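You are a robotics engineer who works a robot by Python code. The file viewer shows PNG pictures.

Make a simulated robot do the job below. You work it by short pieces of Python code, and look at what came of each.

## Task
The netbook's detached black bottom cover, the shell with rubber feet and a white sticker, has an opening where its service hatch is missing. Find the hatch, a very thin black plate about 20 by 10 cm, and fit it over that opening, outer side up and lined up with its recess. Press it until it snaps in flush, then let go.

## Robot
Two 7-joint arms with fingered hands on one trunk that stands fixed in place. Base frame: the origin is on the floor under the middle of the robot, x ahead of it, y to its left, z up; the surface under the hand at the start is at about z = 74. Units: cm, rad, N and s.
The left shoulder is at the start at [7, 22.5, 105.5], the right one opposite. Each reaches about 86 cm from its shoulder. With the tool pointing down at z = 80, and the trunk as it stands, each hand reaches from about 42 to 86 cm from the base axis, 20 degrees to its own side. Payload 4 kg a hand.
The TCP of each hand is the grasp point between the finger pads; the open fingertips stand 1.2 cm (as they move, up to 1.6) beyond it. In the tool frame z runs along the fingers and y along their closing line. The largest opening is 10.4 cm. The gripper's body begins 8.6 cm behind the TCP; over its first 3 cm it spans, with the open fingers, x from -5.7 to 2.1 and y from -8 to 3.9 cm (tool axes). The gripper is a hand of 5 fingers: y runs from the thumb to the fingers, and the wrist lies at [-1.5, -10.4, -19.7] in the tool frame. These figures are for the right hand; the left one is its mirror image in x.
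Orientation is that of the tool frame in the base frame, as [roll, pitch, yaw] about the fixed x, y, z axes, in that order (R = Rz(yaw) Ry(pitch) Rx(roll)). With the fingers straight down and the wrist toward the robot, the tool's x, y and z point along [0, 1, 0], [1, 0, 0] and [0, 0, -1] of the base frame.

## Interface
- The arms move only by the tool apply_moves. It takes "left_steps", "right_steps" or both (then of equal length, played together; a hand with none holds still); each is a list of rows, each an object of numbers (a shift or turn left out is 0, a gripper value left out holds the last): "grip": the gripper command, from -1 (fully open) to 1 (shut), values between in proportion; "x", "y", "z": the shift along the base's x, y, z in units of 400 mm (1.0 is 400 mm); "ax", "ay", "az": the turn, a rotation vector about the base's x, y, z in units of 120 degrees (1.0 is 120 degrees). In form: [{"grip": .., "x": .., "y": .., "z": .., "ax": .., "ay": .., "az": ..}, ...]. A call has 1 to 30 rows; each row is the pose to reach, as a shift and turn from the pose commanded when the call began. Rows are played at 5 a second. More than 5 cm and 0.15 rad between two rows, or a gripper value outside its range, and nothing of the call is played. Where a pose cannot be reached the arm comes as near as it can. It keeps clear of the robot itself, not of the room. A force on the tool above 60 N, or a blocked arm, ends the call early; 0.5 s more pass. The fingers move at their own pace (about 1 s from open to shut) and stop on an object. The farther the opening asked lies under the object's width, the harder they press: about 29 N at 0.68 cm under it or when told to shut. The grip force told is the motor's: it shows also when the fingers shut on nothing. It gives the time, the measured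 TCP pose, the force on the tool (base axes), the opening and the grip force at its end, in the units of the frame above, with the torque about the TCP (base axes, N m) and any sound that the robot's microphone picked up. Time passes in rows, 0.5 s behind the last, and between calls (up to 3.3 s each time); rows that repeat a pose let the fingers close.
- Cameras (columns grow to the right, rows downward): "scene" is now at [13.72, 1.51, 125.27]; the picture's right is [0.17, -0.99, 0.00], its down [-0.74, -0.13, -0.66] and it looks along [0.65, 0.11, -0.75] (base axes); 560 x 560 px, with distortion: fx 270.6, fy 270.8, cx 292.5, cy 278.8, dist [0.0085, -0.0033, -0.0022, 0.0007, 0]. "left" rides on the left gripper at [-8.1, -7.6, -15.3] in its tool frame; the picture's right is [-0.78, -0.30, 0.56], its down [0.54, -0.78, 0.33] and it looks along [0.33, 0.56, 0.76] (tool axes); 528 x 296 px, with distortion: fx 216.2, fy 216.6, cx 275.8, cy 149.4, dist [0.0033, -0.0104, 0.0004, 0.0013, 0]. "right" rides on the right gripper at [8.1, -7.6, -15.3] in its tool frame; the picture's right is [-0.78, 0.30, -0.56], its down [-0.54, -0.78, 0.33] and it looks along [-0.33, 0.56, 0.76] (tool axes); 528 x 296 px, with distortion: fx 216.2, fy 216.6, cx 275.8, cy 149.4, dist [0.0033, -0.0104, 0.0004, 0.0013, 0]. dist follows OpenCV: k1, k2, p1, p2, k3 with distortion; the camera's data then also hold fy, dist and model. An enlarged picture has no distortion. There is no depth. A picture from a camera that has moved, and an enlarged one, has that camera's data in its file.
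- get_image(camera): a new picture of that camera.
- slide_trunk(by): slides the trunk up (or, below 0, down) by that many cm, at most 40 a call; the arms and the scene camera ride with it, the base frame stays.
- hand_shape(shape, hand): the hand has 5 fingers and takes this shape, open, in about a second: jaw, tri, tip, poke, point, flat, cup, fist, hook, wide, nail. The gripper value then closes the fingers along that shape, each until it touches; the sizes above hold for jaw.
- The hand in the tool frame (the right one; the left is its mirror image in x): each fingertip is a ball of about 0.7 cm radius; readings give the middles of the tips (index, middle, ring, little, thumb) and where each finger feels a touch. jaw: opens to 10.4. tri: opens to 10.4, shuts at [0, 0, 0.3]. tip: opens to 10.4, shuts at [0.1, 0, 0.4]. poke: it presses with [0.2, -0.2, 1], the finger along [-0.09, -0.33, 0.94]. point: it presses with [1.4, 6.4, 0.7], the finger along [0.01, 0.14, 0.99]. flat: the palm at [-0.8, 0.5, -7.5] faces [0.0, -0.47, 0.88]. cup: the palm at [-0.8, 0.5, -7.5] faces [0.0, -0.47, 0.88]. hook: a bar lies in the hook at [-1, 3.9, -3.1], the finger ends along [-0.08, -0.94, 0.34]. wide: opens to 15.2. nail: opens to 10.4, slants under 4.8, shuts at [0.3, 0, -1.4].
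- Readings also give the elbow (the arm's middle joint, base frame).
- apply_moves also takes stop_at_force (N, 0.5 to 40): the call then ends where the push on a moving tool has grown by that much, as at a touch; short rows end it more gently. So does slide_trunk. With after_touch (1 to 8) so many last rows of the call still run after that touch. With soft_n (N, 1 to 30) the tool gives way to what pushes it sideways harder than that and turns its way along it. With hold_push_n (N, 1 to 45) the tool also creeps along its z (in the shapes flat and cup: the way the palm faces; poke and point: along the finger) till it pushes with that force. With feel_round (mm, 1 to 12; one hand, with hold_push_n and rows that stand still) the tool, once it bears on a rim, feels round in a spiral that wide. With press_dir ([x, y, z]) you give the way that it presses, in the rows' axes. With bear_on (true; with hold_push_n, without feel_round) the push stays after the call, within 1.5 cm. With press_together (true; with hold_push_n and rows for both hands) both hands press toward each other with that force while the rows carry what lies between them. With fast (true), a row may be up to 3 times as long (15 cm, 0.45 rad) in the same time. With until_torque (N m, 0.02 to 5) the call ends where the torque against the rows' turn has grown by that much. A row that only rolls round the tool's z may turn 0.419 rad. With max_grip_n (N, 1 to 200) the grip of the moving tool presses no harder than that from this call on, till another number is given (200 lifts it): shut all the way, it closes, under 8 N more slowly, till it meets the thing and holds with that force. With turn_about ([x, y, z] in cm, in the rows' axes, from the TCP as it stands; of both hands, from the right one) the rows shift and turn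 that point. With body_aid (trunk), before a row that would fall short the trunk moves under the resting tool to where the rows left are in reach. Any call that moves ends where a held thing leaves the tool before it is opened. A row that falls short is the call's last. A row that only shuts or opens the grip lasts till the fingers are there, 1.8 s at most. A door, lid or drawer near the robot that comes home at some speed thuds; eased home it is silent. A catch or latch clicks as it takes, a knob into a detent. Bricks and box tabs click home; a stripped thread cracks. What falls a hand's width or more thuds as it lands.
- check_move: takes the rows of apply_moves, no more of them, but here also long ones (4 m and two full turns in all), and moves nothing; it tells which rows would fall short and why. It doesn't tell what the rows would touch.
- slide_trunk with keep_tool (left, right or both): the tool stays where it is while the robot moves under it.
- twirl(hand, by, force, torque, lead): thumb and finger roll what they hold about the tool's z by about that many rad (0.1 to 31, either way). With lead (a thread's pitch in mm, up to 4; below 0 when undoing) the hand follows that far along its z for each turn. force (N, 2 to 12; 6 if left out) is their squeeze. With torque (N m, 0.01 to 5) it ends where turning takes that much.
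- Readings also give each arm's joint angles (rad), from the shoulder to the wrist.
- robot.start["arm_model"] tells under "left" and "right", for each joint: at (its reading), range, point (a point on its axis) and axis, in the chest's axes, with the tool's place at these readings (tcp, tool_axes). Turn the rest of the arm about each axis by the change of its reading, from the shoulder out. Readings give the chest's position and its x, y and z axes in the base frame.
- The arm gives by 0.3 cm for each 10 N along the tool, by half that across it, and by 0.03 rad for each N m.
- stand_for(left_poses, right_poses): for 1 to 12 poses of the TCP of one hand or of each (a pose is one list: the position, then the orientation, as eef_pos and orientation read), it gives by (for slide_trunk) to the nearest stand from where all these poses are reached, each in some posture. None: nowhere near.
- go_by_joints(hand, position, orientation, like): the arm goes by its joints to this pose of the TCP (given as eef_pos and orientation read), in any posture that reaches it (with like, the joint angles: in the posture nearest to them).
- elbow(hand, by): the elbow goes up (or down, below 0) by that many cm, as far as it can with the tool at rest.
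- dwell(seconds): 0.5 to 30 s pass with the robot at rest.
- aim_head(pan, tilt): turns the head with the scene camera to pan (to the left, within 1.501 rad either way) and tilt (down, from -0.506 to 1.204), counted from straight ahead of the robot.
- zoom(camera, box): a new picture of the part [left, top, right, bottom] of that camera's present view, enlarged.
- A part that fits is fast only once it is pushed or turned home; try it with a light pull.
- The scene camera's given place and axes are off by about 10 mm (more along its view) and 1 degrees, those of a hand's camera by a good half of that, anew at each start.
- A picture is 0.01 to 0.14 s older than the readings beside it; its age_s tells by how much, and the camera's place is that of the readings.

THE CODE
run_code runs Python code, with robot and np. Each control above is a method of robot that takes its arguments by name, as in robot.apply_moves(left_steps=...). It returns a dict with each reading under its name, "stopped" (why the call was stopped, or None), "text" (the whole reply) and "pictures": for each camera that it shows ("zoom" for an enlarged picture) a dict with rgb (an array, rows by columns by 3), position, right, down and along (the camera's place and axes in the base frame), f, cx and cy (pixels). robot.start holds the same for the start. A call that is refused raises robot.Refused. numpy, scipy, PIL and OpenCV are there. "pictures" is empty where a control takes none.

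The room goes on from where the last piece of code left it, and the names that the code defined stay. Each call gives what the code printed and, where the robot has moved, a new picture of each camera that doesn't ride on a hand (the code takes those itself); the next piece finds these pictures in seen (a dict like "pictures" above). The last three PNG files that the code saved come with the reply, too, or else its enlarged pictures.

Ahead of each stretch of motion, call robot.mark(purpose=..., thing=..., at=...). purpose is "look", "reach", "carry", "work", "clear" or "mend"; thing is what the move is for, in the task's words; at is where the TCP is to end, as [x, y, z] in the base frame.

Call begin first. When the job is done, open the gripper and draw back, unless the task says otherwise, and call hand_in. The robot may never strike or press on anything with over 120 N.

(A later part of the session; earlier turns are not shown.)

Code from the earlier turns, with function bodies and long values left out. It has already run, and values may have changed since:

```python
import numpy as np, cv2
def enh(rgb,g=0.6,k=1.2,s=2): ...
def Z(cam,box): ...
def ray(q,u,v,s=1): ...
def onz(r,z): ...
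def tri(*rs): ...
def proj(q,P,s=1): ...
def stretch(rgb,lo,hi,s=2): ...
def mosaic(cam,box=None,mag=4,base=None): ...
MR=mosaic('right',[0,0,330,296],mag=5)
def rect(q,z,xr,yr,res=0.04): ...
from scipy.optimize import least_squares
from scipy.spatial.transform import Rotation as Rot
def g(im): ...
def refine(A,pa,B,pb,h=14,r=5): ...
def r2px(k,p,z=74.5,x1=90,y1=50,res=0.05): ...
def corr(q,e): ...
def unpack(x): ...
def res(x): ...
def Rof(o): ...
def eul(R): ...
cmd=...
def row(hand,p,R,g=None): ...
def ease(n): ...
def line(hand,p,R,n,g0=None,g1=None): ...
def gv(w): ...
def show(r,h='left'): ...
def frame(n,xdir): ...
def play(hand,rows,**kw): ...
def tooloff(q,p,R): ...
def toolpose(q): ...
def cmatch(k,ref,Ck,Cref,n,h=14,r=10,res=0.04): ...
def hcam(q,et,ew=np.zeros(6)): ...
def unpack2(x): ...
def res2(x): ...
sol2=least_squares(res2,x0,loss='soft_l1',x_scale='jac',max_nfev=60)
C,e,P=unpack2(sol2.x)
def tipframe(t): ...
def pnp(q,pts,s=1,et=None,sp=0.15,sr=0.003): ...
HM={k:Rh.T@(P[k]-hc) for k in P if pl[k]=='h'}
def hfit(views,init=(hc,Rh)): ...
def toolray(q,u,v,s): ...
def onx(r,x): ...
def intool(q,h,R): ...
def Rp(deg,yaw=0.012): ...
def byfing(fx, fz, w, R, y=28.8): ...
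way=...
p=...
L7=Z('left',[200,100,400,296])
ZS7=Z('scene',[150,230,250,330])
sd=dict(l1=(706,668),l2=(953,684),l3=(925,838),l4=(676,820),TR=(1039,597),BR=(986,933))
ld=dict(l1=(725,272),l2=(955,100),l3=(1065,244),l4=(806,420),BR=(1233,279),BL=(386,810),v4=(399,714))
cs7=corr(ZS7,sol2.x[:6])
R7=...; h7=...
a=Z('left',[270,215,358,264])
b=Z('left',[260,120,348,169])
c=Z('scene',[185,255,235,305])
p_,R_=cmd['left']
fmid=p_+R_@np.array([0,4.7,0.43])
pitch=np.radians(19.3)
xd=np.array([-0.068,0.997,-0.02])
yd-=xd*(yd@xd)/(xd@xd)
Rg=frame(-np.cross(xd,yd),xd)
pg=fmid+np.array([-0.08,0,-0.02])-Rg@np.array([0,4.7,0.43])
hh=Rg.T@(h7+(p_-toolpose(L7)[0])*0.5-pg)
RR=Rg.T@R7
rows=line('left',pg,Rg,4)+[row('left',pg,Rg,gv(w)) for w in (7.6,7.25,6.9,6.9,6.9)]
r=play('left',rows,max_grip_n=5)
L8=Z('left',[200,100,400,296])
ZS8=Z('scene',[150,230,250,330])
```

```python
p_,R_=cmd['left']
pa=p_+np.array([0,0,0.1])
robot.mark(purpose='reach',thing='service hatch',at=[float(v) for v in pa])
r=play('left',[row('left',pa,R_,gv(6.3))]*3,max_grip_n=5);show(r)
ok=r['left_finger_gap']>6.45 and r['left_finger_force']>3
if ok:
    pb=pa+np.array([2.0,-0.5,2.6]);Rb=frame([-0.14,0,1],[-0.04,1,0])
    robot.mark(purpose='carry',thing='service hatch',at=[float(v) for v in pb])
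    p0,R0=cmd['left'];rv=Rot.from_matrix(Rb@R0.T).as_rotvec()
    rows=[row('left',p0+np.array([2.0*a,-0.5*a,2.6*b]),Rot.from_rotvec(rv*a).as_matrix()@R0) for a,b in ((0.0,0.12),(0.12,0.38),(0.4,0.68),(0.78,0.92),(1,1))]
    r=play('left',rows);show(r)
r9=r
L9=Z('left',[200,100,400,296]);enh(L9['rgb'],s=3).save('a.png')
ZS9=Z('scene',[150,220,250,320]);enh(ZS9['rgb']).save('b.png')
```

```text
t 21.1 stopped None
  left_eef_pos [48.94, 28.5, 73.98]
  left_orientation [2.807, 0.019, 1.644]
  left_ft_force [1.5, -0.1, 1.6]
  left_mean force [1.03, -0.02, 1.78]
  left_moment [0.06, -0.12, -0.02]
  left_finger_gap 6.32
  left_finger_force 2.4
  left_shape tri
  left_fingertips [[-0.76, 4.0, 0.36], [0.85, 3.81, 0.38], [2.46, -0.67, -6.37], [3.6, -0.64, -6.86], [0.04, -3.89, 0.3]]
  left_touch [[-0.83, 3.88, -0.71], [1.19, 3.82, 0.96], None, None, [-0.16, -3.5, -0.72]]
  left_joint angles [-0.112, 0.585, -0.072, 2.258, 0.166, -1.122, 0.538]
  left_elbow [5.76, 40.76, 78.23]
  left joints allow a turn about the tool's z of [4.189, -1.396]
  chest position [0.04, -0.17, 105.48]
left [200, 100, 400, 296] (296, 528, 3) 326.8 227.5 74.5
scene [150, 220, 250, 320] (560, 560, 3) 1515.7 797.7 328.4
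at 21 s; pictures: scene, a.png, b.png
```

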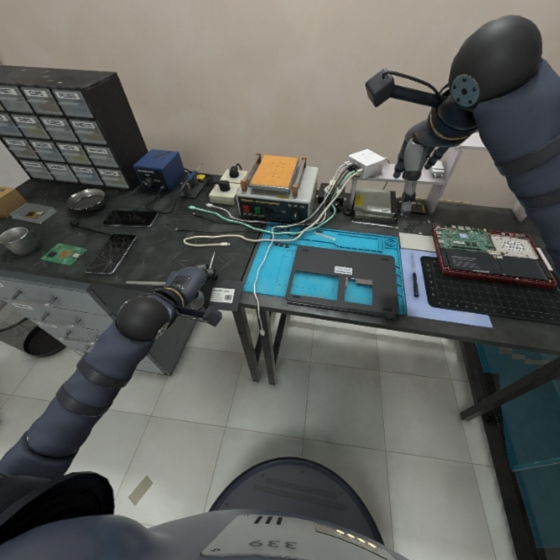

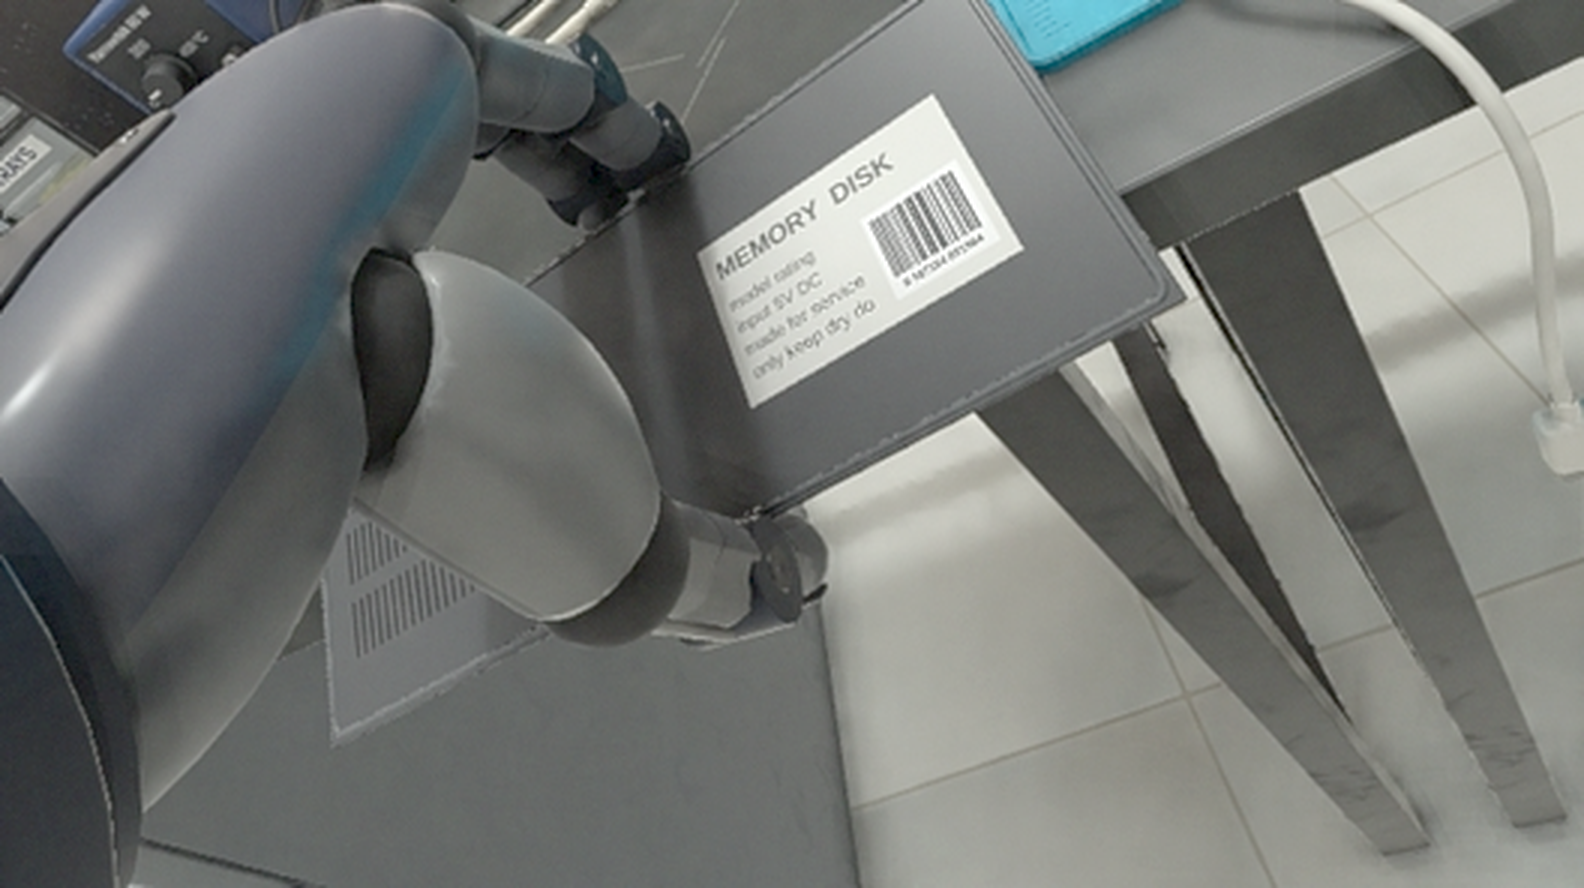

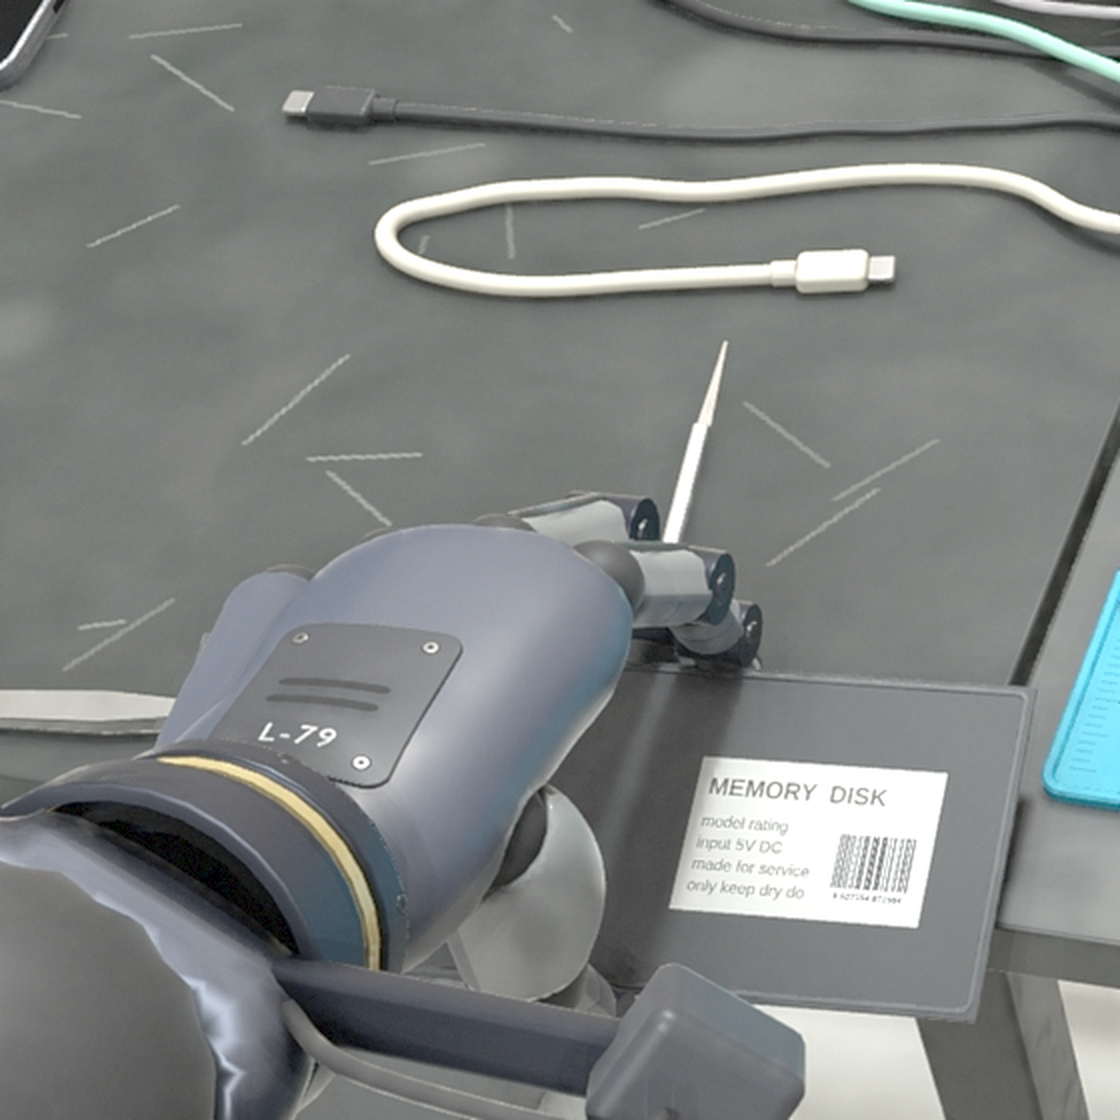

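```python
for q,ld in ((L8,dict(l1=(703,256),l2=(942,101),l3=(1032,254),l4=(759,413),BR=(1197,303),BL=(331,755),v4=(359,663))),(L9,dict(l1=(696,252),l2=(934,94),l3=(1024,248),l4=(752,409),BR=(1188,296),BL=(331,747),v4=(358,658)))):
    h_,R_h=hfit([(hcam(q,sol2.x[6:12]),3,ld)]);print(intool(q,h_,R_h))
p_,R_=cmd['left']
pb=p_+np.array([0.3,-0.1,0.9])
robot.mark(purpose='carry',thing='service hatch',at=[float(v) for v in pb])
rows=[row('left',p_+np.array([0,-0.05,0.12]),R_,gv(5.9)),row('left',p_+np.array([0,-0.1,0.3]),R_),row('left',p_+np.array([0.15,-0.1,0.62]),R_),row('left',pb,R_)]
r=play('left',rows,max_grip_n=5);show(r);r10=r
L10=Z('left',[200,100,400,296]);enh(L10['rgb'],s=3).save('a.png')
ZS10=Z('scene',[150,230,250,330]);enh(ZS10['rgb']).save('b.png')
```

```text
res [ 0.5  0.5 -0.3 -1.   0.7  0.1  0.1  0.2 -0.6 -0.   0.1 -1.2 -0.4  1. ]
(array([ 1.551,  0.299, -0.515]), array([[ 0.999, -0.014, -0.032],
       [ 0.013,  0.999, -0.03 ],
       [ 0.033,  0.03 ,  0.999]]), {'far': array([ 0.  ,  3.94, -0.45]), 'near': array([ 0.  , -3.38, -0.68])})
res [ 0.7  0.2 -0.2 -0.9  0.5  0.1  0.1 -0.  -0.6  0.2  0.1 -0.6 -0.4  0.9]
(array([ 1.588,  0.4  , -0.605]), array([[ 0.999, -0.017, -0.046],
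       [ 0.016,  0.999, -0.027],
       [ 0.046,  0.026,  0.999]]), {'far': array([ 0.  ,  4.04, -0.58]), 'near': array([ 0.  , -3.29, -0.78])})
t 22.2 stopped None
  left_eef_pos [49.18, 28.29, 74.74]
  left_orientation [2.811, 0.02, 1.641]
  left_ft_force [0.3, 0.0, -0.9]
  left_moment [0.0, 0.0, 0.01]
  left_finger_gap 6.1
  left_finger_force 4.4
  left_shape tri
  left_fingertips [[-0.86, 3.91, 0.35], [0.86, 3.58, 0.42], [2.48, -0.48, -6.52], [3.69, -0.63, -6.88], [0.07, -3.8, 0.2]]
  left_touch [[-0.89, 3.81, -0.84], [0.89, 3.85, -0.79], None, None, [-0.05, -3.58, -0.91]]
  left_joint angles [-0.084, 0.585, -0.077, 2.265, 0.178, -1.155, 0.538]
  left_elbow [6.51, 40.48, 77.91]
  left joints allow a turn about the tool's z of [4.189, -1.571]
  chest position [0.06, -0.16, 105.48]
left [200, 100, 400, 296] (296, 528, 3) 326.8 227.5 74.5
scene [150, 230, 250, 330] (560, 560, 3) 1515.7 797.7 272.4
at 22 s; pictures: scene, a.png, b.png
```

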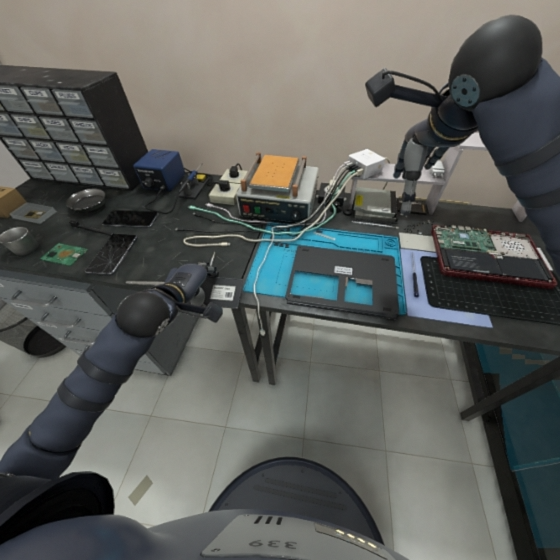

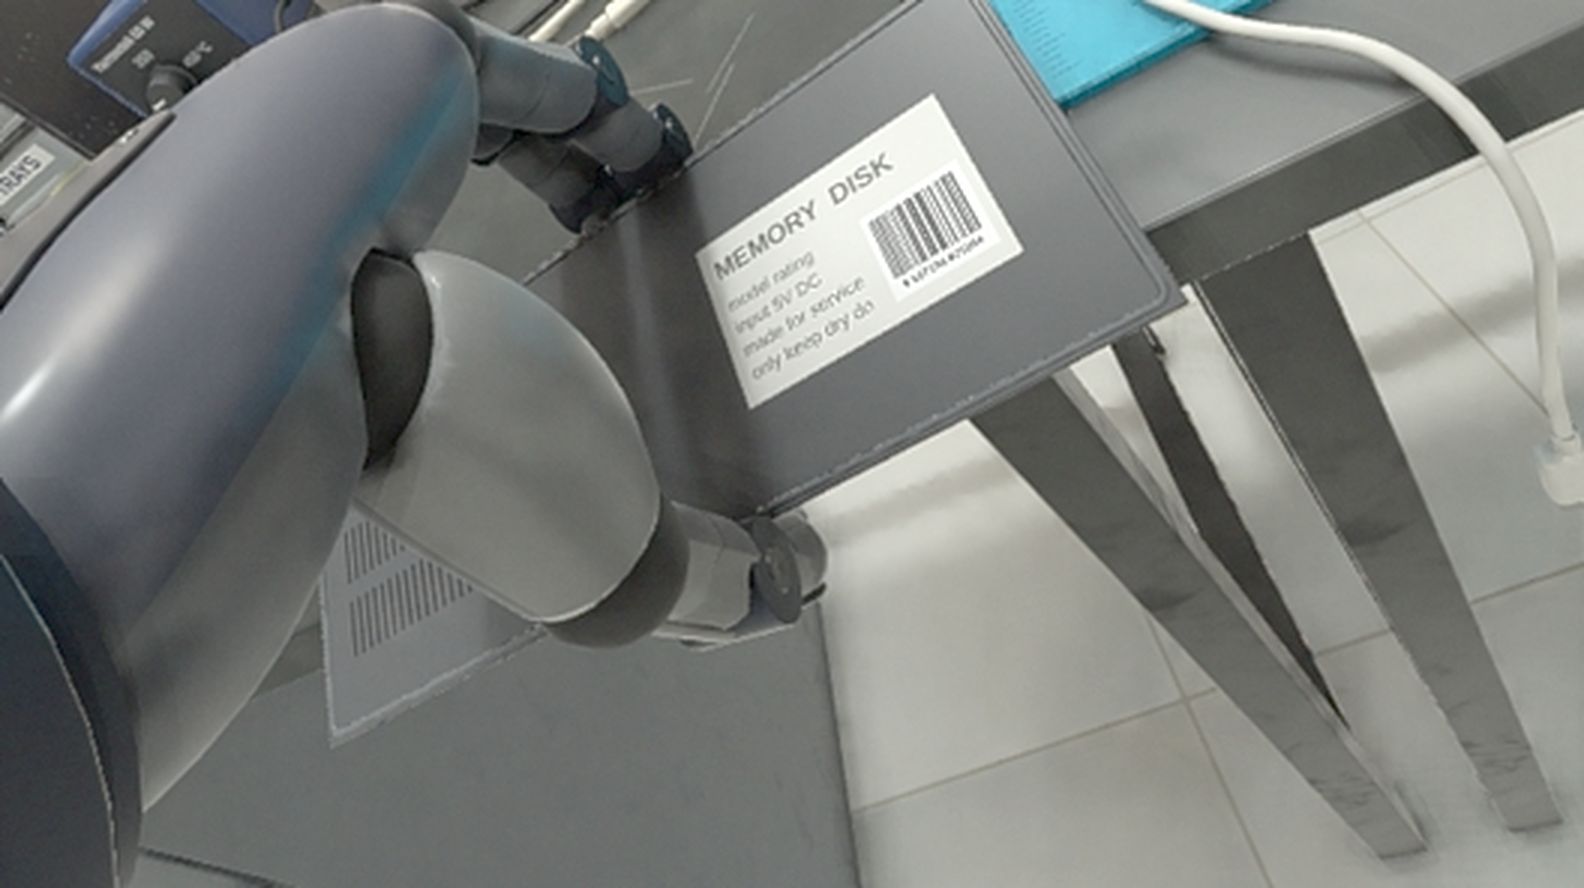

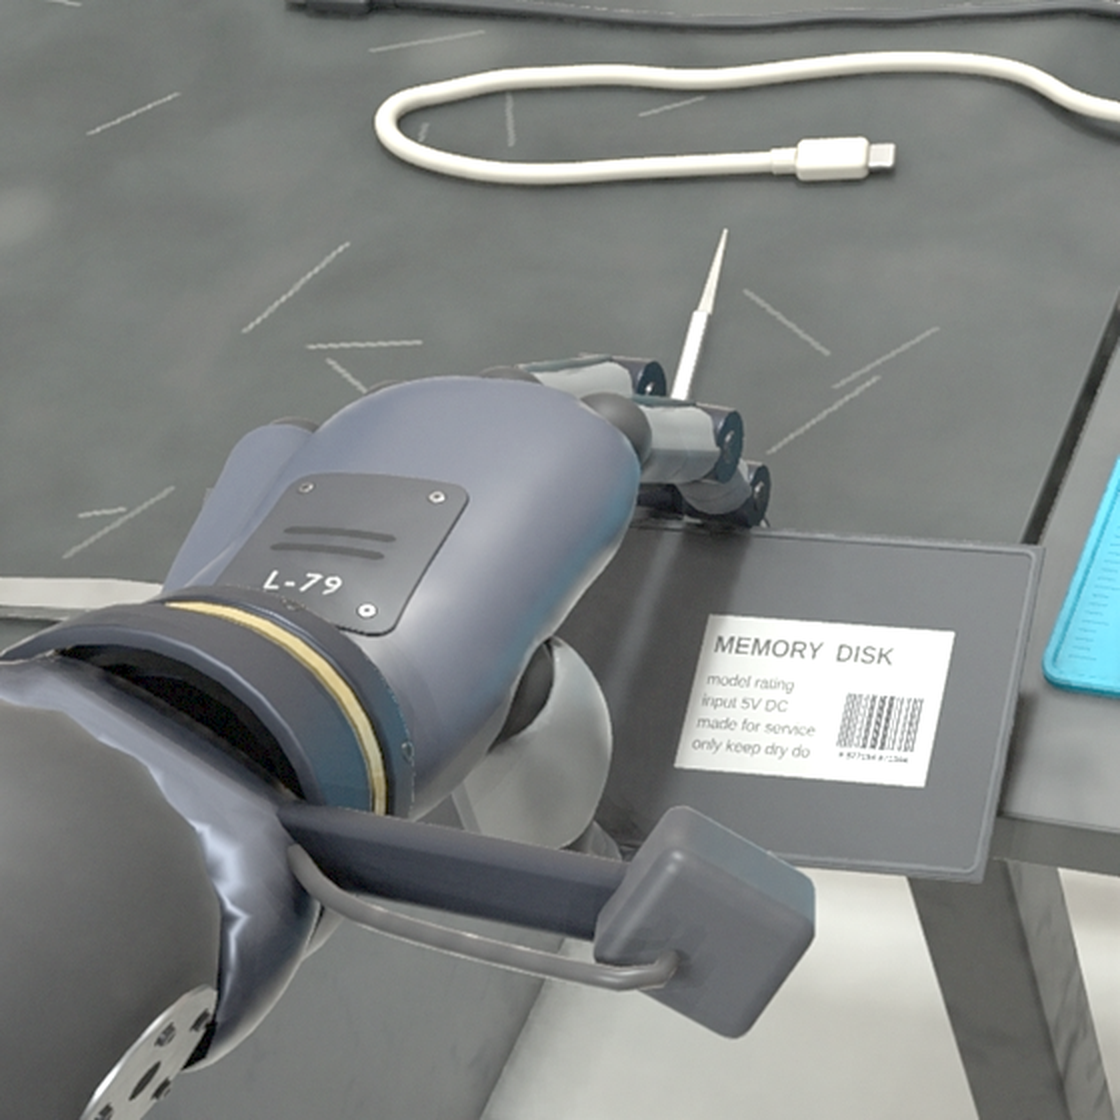

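```python
h_,R_h=hfit([(hcam(L10,sol2.x[6:12]),3,dict(l1=(695,251),l2=(934,93),l3=(1024,247),l4=(751,409),BR=(1188,297),BL=(330,747),v4=(356,656)))])
hT,RTl,_=intool(L10,h_,R_h);print(hT,RTl)
oc=np.array([56.15,-0.23,74.8]);Ro=frame([0,0,1],[0,1,0])
Rd=Ro@RTl.T
pd=oc+np.array([0,0,2.6])-Rd@hT;print(pd,eul(Rd))
p0,R0=cmd['left'];rv=Rot.from_matrix(Rd@R0.T).as_rotvec()
n=14;rows=[]
for i in range(1,n+1):
    t=i/n;s=t*t*t*(10-15*t+6*t*t);s=0.5*s+0.5*t*t*(3-2*t)
    tx=min(1,t*1.5);sx=tx*tx*(3-2*tx)
    tz=min(1,t*3.2);sz=tz*tz*(3-2*tz)
    p=np.array([p0[0]+(pd[0]-p0[0])*sx,p0[1]+(pd[1]-p0[1])*s,p0[2]+(pd[2]-p0[2])*sz+1.6*np.sin(np.pi*t)**1.5])
    rows.append(row('left',p,Rot.from_rotvec(rv*sx).as_matrix()@R0));print(p.round(1))
chk=robot.check_move(left_steps=rows);print(chk['text'])
if 'every row is in reach' in chk['text']:
    robot.mark(purpose='carry',thing='service hatch',at=[float(v) for v in pd])
    r=play('left',rows);show(r);r11=r
    L11=robot.get_image(camera='left')['pictures']['left'];enh(L11['rgb'],s=3).save('a.png')
    R11=Z('right',[0,100,250,296]);enh(R11['rgb'],s=3).save('b.png')
    ZS11=Z('scene',[283,225,393,335]);enh(ZS11['rgb']).save('c.png')
```

```text
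res [ 0.6  0.2 -0.3 -1.   0.4  0.4  0.1 -0.1 -0.5  0.1 -0.1 -0.8 -0.2  1.3]
[ 1.58   0.398 -0.659] [[ 0.999 -0.02  -0.046]
 [ 0.018  1.    -0.023]
 [ 0.046  0.023  0.999]]
[55.798 -1.784 76.66 ] [ 3.118 -0.046  1.59 ]
[49.5 28.1 75.1]
[50.1 27.2 76. ]
[50.9 25.5 77. ]
[51.9 23.2 77.7]
[52.9 20.3 78. ]
[53.9 16.9 78.2]
[54.8 13.3 78.3]
[55.4  9.7 78.2]
[55.8  6.3 78. ]
[55.8  3.4 77.8]
[55.8  1.  77.4]
[55.8 -0.6 77.1]
[55.8 -1.5 76.8]
[55.8 -1.8 76.7]
every row is in reach
left fingertips at the last pose, as now bent (base frame): [[59.7, -2.6, 76.4], [59.2, -0.8, 76.5], [55.0, 0.3, 83.3], [54.9, 1.5, 83.8], [51.9, -1.9, 76.4]]
t 25.4 stopped None
  left_eef_pos [55.73, -1.79, 76.64]
  left_orientation [3.118, -0.05, 1.595]
  left_ft_force [0.3, 0.3, 0.3]
  left_moment [0.01, -0.01, -0.01]
  left_finger_gap 6.1
  left_finger_force 5.0
  left_shape tri
  left_fingertips [[-0.86, 3.91, 0.35], [0.86, 3.58, 0.42], [2.48, -0.48, -6.52], [3.69, -0.63, -6.88], [0.07, -3.8, 0.2]]
  left_touch [[-0.89, 3.86, -0.79], [0.88, 3.96, -0.81], None, None, [-0.04, -3.42, -0.84]]
  left_joint angles [0.813, 0.086, -0.948, 1.679, 0.136, -1.738, 0.942]
  left_elbow [31.86, 23.7, 83.62]
  left joints allow a turn about the tool's z of [2.793, -0.524]
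  chest position [0.0, -0.05, 105.35]
right [0, 100, 250, 296] (296, 528, 3) 312.2 425.8 73.6
scene [283, 225, 393, 335] (560, 560, 3) 1378.3 48.5 273.5
at 25 s; pictures: scene, a.png, b.png, c.png
```

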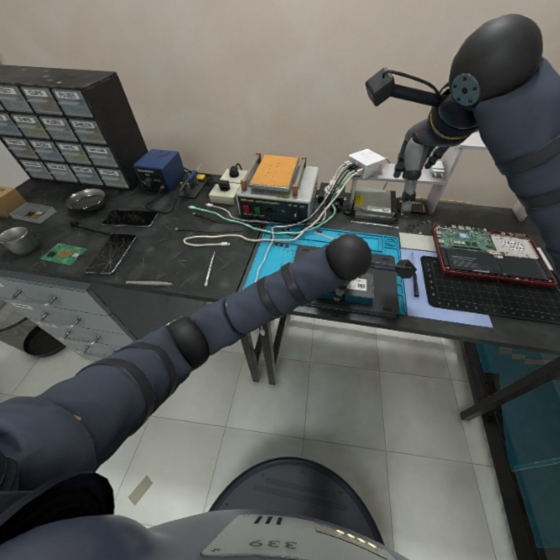

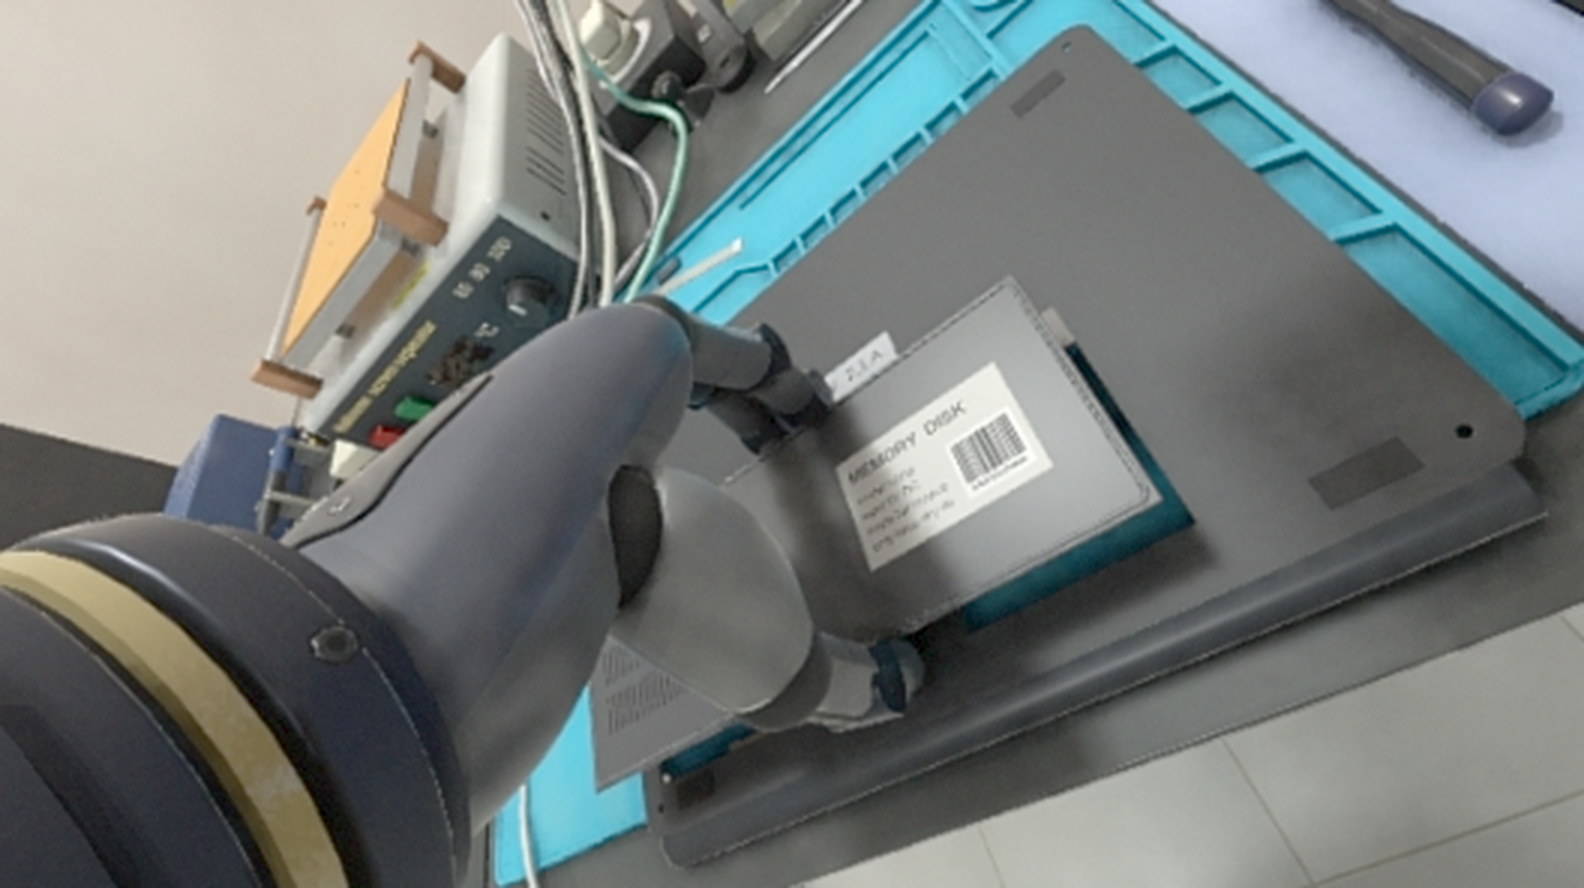

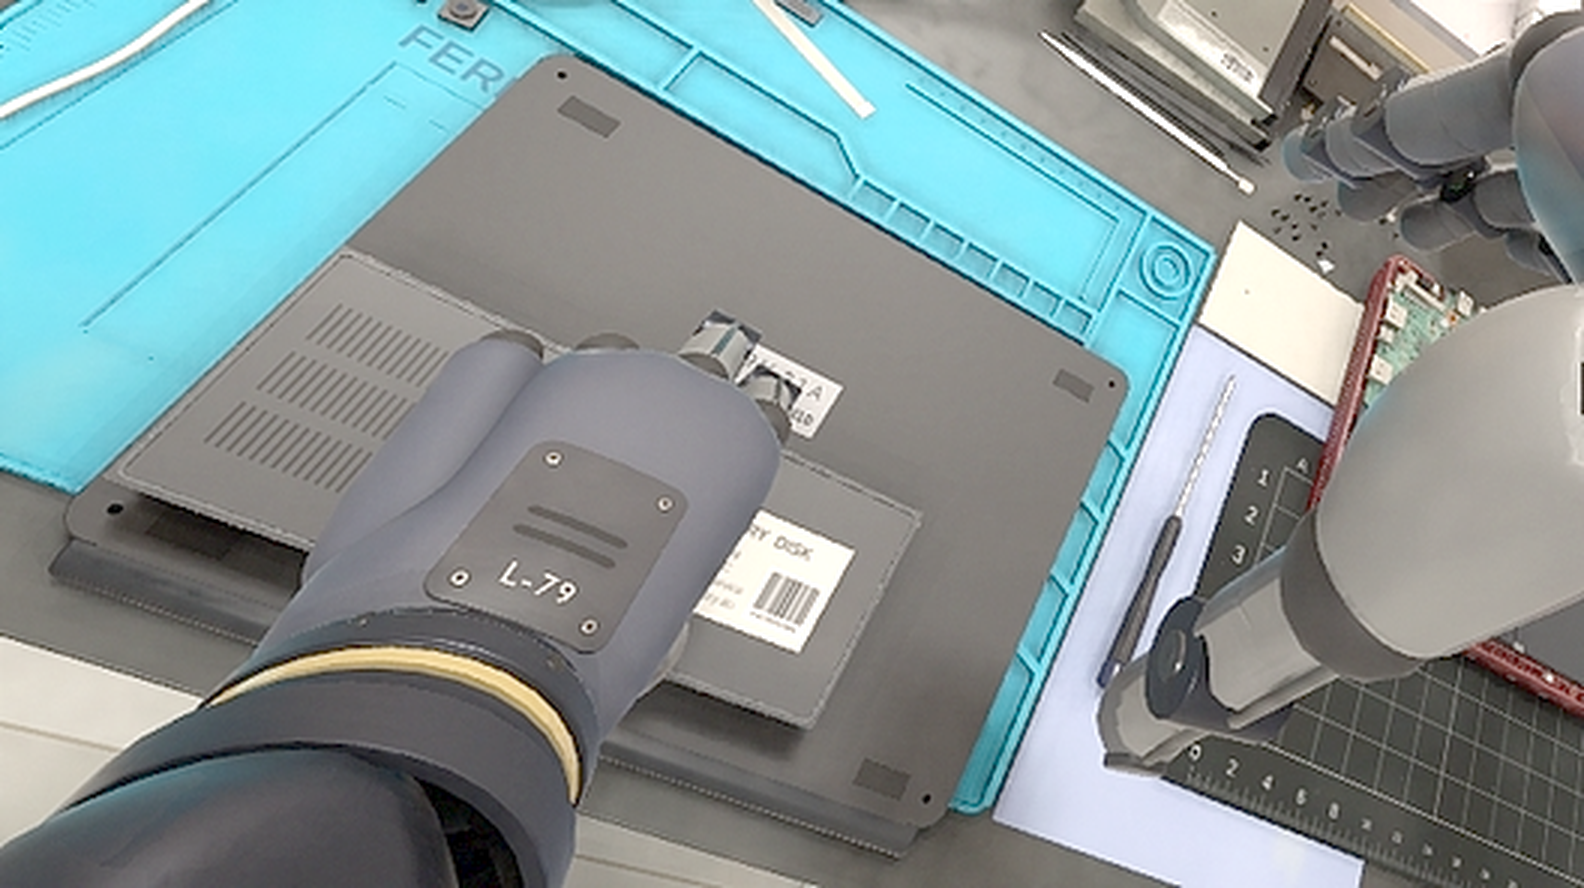

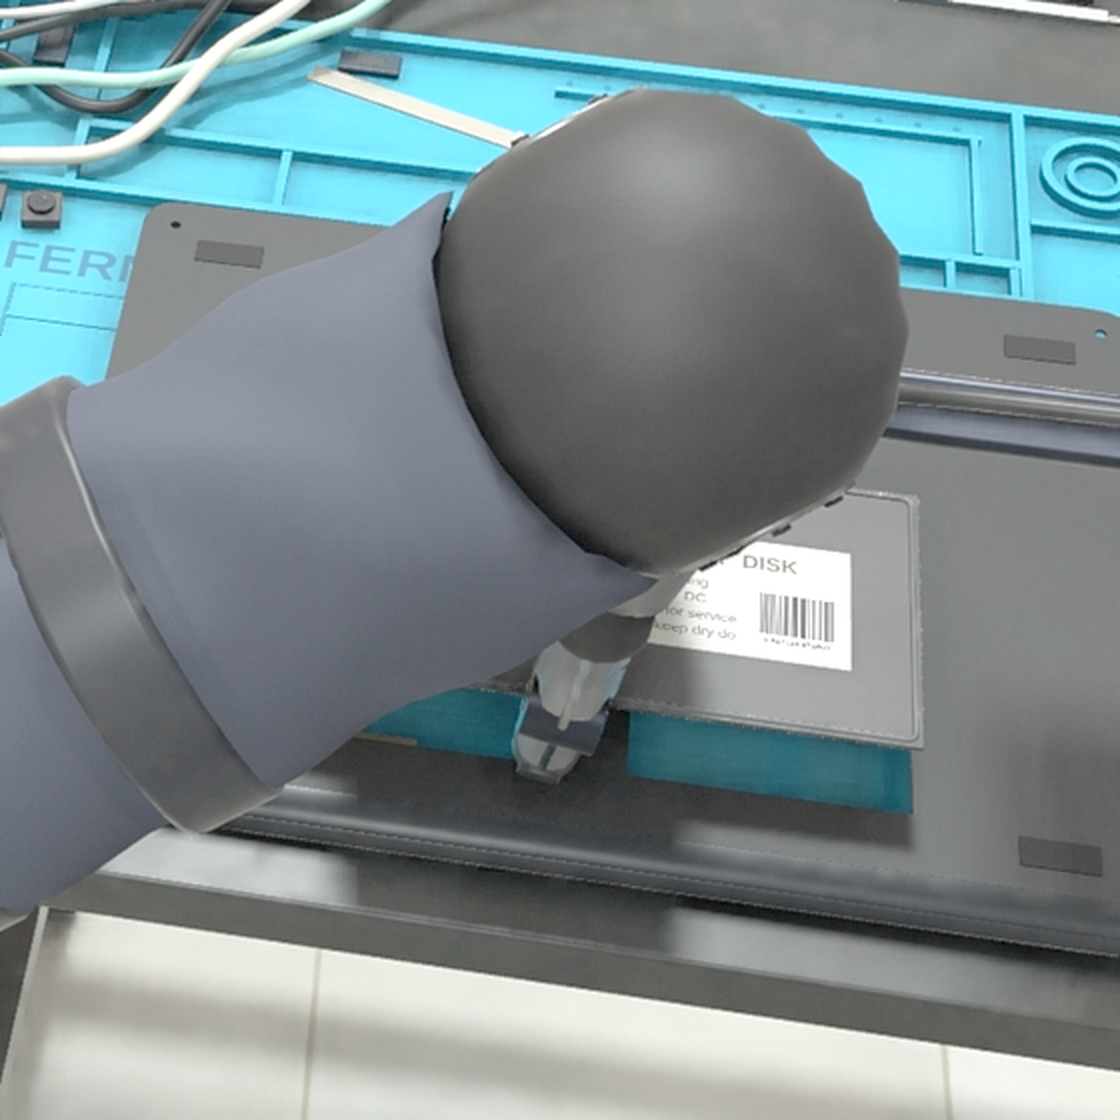

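```python
MR2=mosaic('right',[0,110,240,296],mag=6)
ML2=mosaic('left',[180,0,528,296],mag=5)
MS2=mosaic('scene',[285,235,410,330],mag=6)
cR2=corr(MR2,sol2.x[12:18]);cL2=hcam(ML2,sol2.x[6:12]);cS2=corr(MS2,sol2.x[:6])
print(MR2['position'],MR['position'],MS2['position'],toolpose(ML2)[0])
cams2={'R':cR2,'L':cL2,'S':cS2}
for n,k in zip('abc','RLS'):
    stretch(rect(cams2[k],77.2,(47,63),(-17,12),0.02)[0],10,150,1).save(n+'.png')
```

```text
[ 52.68  -1.98 114.99] [ 52.66  -1.98 115.  ] [ 13.73   1.5  125.19] [55.715 -1.767 76.574]
at 25 s; pictures: a.png, b.png, c.png
```

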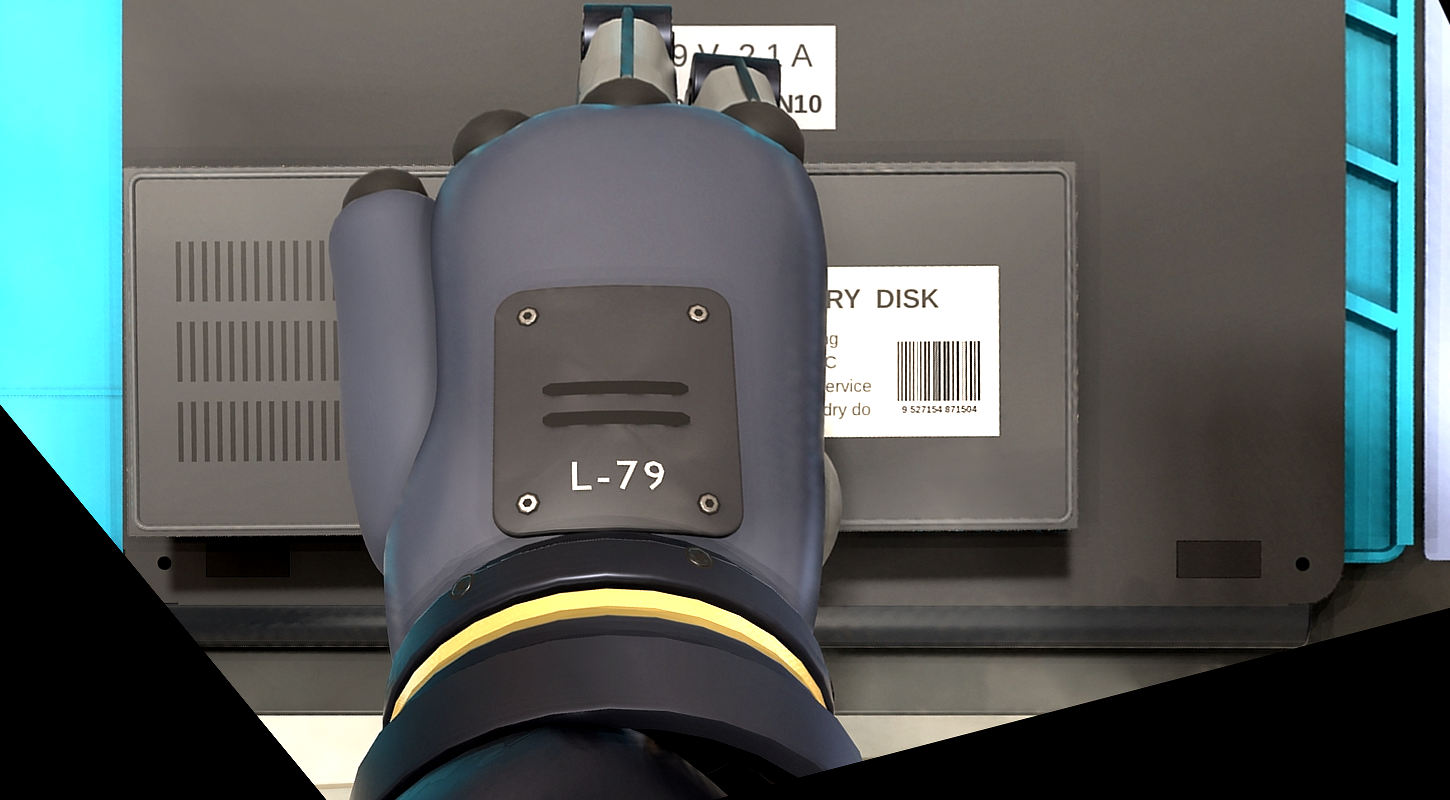

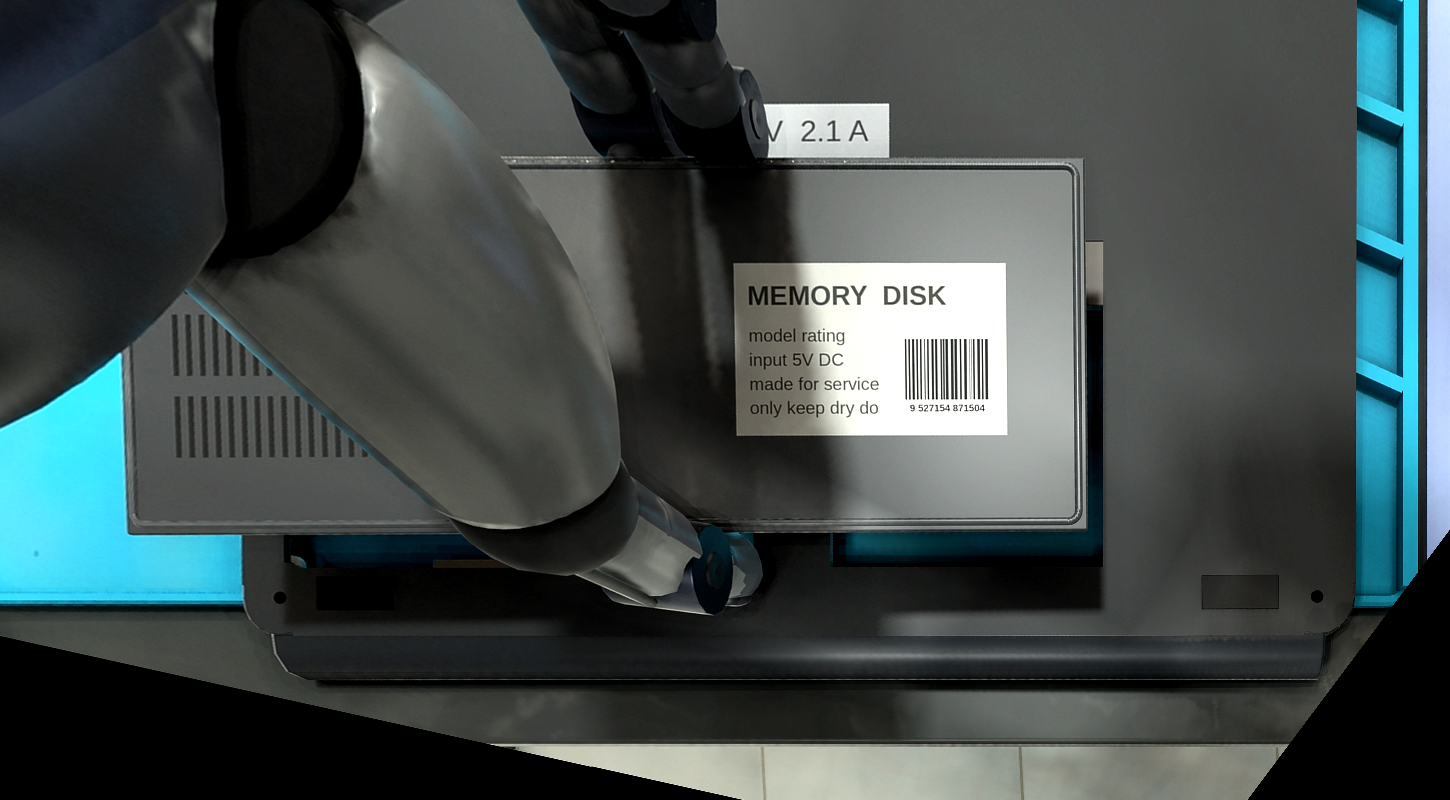

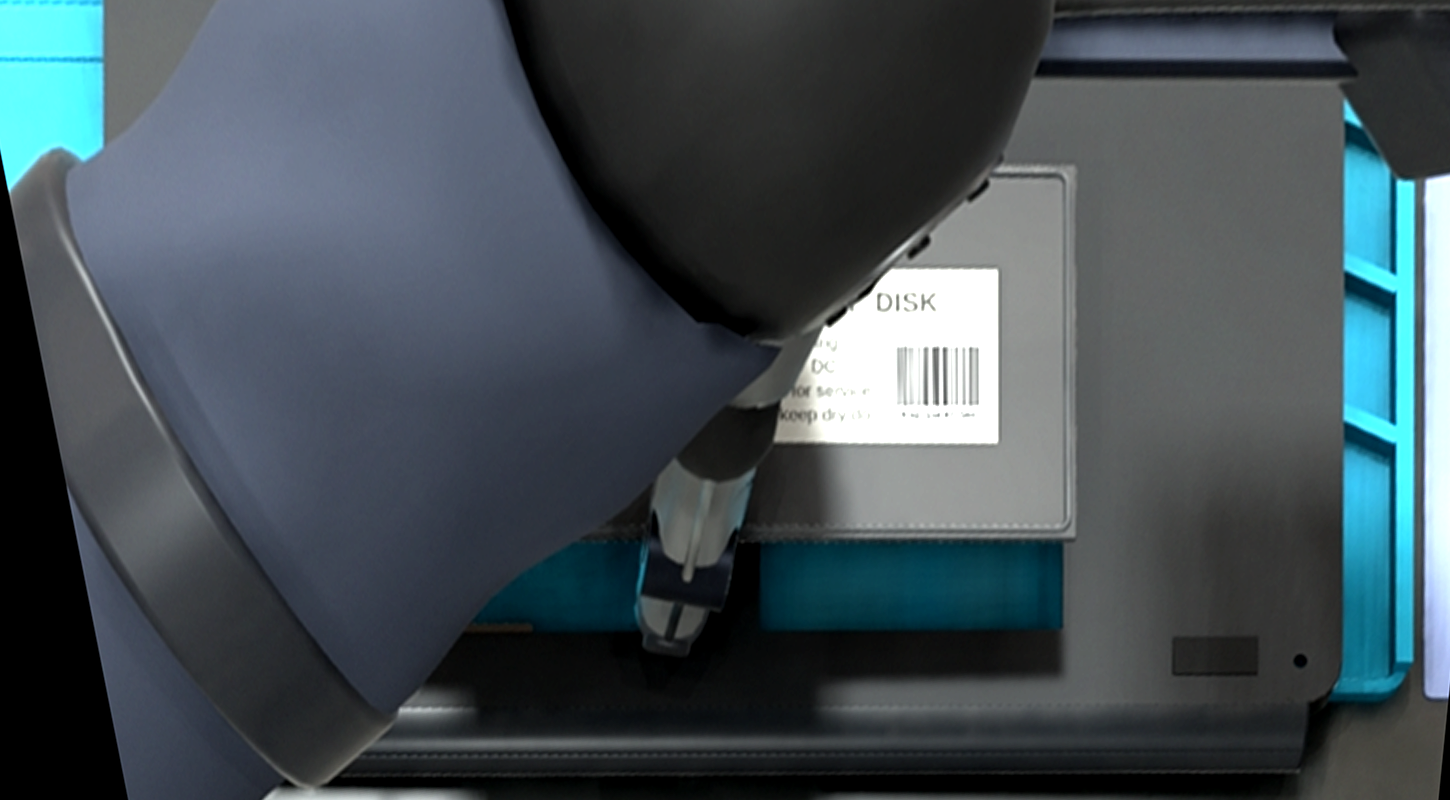

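```python
def rp(c,p,z,x1=63,y1=12,res=0.02): return proj(c,[x1-p[1]*res,y1-p[0]*res,z])
# opening edges from the first, unobstructed pictures
def edges(c):
    im=rect(c,74.61,(47,63),(-17,12),0.01)[0].astype(float);b=im[...,2]-im[...,0]*0.0;gch=im[...,1]
    def ed(prof,off):
        base=np.median(prof[:12]);d=np.abs(prof-base);k=np.argmax(d>max(14,0.0));return off+k
    out={}
    for nm,(xx,ys) in dict(far=(60.6,(7,3,0,-7,-9)),near=(51.95+0.15,(6,0.5,-1,-5,-9))).items():
        v=[]
        for y in ys:
            j=int((12-y)/0.01);i=int((63-xx)/0.01);s=1 if nm=='far' else -1
            prof=im[i:i+s*110:s,j-20:j+20].mean(1).mean(1);v.append(round(xx-s*ed(prof,0)*0.01,2))
        out[nm]=v
    for nm,(yy,xs) in dict(left=(9.9,(59,56,53.5)),right=(-10.4,(59,56,53.5))).items():
        v=[]
        for x in xs:
            j=int((12-yy)/0.01);i=int((63-x)/0.01);s=1 if nm=='left' else -1
            prof=im[i-20:i+20,j:j+s*110:s].mean(0).mean(1);v.append(round(yy-s*ed(prof,0)*0.01,2))
        out[nm]=v
    return out
print(edges(C['R']));print(edges(C['S']))
Hh={'R':dict(TL=(124,168),TR=(1076,162),BR=(1078,529),BL=(127,536),l2=(999,266),l3=(1000,436)),
'L':dict(TR=(1084,158),BR=(1087,528),BL=(128,534),l1=(734,263),l2=(1006,263),l3=(1007,435),l4=(737,435)),
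'S':dict(TR=(1076,165),BR=(1076,539),l2=(998,268),l3=(998,443))}
Cv={'R':dict(c2=(164,563),c4=(1302,564),k2=(835,25),k3=(835,129)),'L':dict(c2=(280,597),c4=(1317,596),k2=(889,103),wf=(1103,241),wg=(1103,567),wh=(833,567)),'S':dict(c4=(1300,661),wg=(1062,629),wh=(761,630))}
for k in Cv:
    for n,p in Cv[k].items(): print(k,n,(onz(ray(cams2[k],*rp(cams2[k],p,77.2)),74.61)-P[n]).round(2))
def joint(cams2,Hh,Cv,z,h0):
    def f(w):
        R=Rot.from_rotvec(w[3:6]).as_matrix()@Ro;r=[]
        for i,k in enumerate(cams2):
            ew=w[8+6*i:14+6*i];c=corr(cams2[k],ew);sc=lambda X:np.linalg.norm(X-c['position'])/c['f']/0.025
            for n,p in Hh[k].items():
                X=h0+w[:3]+R@(HM[n]*np.array([1+w[6],1+w[7],1]));r+=list((proj(c,X)-rp(cams2[k],p,z))*sc(X))
            for n,p in Cv[k].items(): r+=list((proj(c,P[n])-rp(cams2[k],p,z))*sc(P[n])/1.5)
            r+=list(ew[:3]/(0.15 if k=='L' else 0.06))+list(ew[3:]/(0.004 if k=='L' else 0.001))
        return np.r_[r,w[6:8]/0.01]
    o=least_squares(f,np.zeros(8+6*len(cams2)),loss='soft_l1');w=o.x
    print('cost',o.cost,'center',h0+w[:3],'rot deg',np.degrees(w[3:6]),'size',19.03*(1+w[6]),7.33*(1+w[7]));return h0+w[:3],Rot.from_rotvec(w[3:6]).as_matrix()@Ro
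hj,Rj=joint(cams2,Hh,Cv,77.2,np.array([56.15,-0.2,77.2]))
```

```text
{'far': [np.float64(59.93), np.float64(59.94), np.float64(59.94), np.float64(59.96), np.float64(59.96)], 'near': [np.float64(52.36), np.float64(52.37), np.float64(52.53), np.float64(52.36), np.float64(52.38)], 'left': [np.float64(9.37), np.float64(9.37), np.float64(9.37)], 'right': [np.float64(-9.88), np.float64(-9.87), np.float64(-9.86)]}
{'far': [np.float64(59.92), np.float64(59.94), np.float64(59.96), np.float64(59.96), np.float64(59.97)], 'near': [np.float64(52.3), np.float64(52.33), np.float64(52.34), np.float64(52.35), np.float64(52.38)], 'left': [np.float64(9.36), np.float64(9.36), np.float64(9.36)], 'right': [np.float64(-9.89), np.float64(-9.86), np.float64(-9.72)]}
R c2 [-0.   -0.01  0.02]
R c4 [-0.01  0.03 -0.02]
R k2 [ 0.05  0.03 -0.01]
R k3 [ 0.    0.04 -0.01]
L c2 [ 0.04 -0.09  0.02]
L c4 [ 0.08 -0.16 -0.02]
L k2 [ 0.23 -0.05 -0.01]
L wf [ 0.2  -0.12 -0.04]
L wg [ 0.06 -0.15 -0.  ]
L wh [0.05 0.03 0.03]
S c4 [ 0.05  0.04 -0.02]
S wg [ 0.02  0.02 -0.  ]
S wh [-0.01  0.18  0.03]
cost 18.902628467492995 center [56.027 -0.063 77.129] rot deg [ 0.617 -0.621  0.42 ] size 19.075012542802494 7.357869424508813
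at 25 s; pictures: none, as the robot has not moved
```

```python
oc=np.array([56.15,-0.25,74.61]);Ro=frame([0,0,1],[-0.0014,1,0])
def hatch_to(hn,Rn_,hcur,Rcur):
    p_,R_=cmd['left'];D=Rn_@Rcur.T
    return hn+D@(p_-hcur),D@R_
phi=np.radians(12.3)
Rn2=Rot.from_rotvec(-phi*Ro[:,0]*0+np.array([-phi,0,0])).as_matrix()@Ro
le=oc+Ro[:,0]*9.535+np.array([0,0,-0.05])
hn=le-Rn2[:,0]*9.535
pt,Rt2=hatch_to(hn,Rn2,hj,Rj);print(hn,Rn2[:,0],pt,eul(Rt2),[(pt+Rt2@np.array(t)).round(2) for t in r11['left_fingertips']])
rows=line('left',pt+[0,0,0.45],Rt2,6)+[row('left',pt+[0,0,d],Rt2) for d in (0.3,0.15,0.05,0)]
chk=robot.check_move(left_steps=rows);print(chk['text'])
if 'every row is in reach' in chk['text']:
    robot.mark(purpose='carry',thing='service hatch',at=[float(v) for v in pt])
    r=play('left',rows,stop_at_force=2.5);show(r);r12=r
    MR3=mosaic('right',[0,110,240,296],mag=6)
    ML3=mosaic('left',[180,60,528,296],mag=5)
    MS3=mosaic('scene',[285,235,410,330],mag=6)
    cams3={'R':corr(MR3,sol2.x[12:18]),'L':hcam(ML3,sol2.x[6:12]),'S':corr(MS3,sol2.x[:6])}
    for n,k in zip('abc','RLS'):
        stretch(rect(cams3[k],74.61,(47,63),(-17,12),0.02)[0],10,150,1).save(n+'.png')
```

```text
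[56.15  -0.031 76.591] [-0.001  0.977 -0.213] [55.906 -1.812 76.521] [3.132 0.179 1.584] [array([59.83, -2.66, 76.37]), array([59.48, -0.99, 75.99]), array([55.32,  1.78, 82.49]), array([55.15,  3.03, 82.63]), array([52.11, -1.84, 76.28])]
every row is in reach
left fingertips at the last pose, as now bent (base frame): [[59.8, -2.7, 76.4], [59.3, -1.0, 76.1], [55.2, 1.7, 82.5], [55.1, 3.0, 82.7], [52.0, -2.0, 76.3]]
t 27.6 stopped None
  left_eef_pos [55.83, -1.9, 76.51]
  left_orientation [3.139, 0.178, 1.587]
  left_ft_force [0.2, 0.7, -0.3]
  left_moment [0.03, 0.01, 0.01]
  left_finger_gap 6.1
  left_finger_force 5.0
  left_shape tri
  left_fingertips [[-0.86, 3.91, 0.35], [0.86, 3.58, 0.42], [2.48, -0.48, -6.52], [3.69, -0.63, -6.88], [0.07, -3.8, 0.2]]
  left_touch [[-0.84, 3.86, -0.9], [0.91, 3.85, -0.82], None, None, [0.08, -3.47, -0.78]]
  left_joint angles [0.728, 0.154, -0.833, 1.754, 0.243, -1.587, 0.979]
  left_elbow [29.79, 26.15, 81.64]
  left joints allow a turn about the tool's z of [3.665, -0.698]
  chest position [0.0, -0.06, 105.37]
at 28 s; pictures: scene, a.png, b.png, c.png
```

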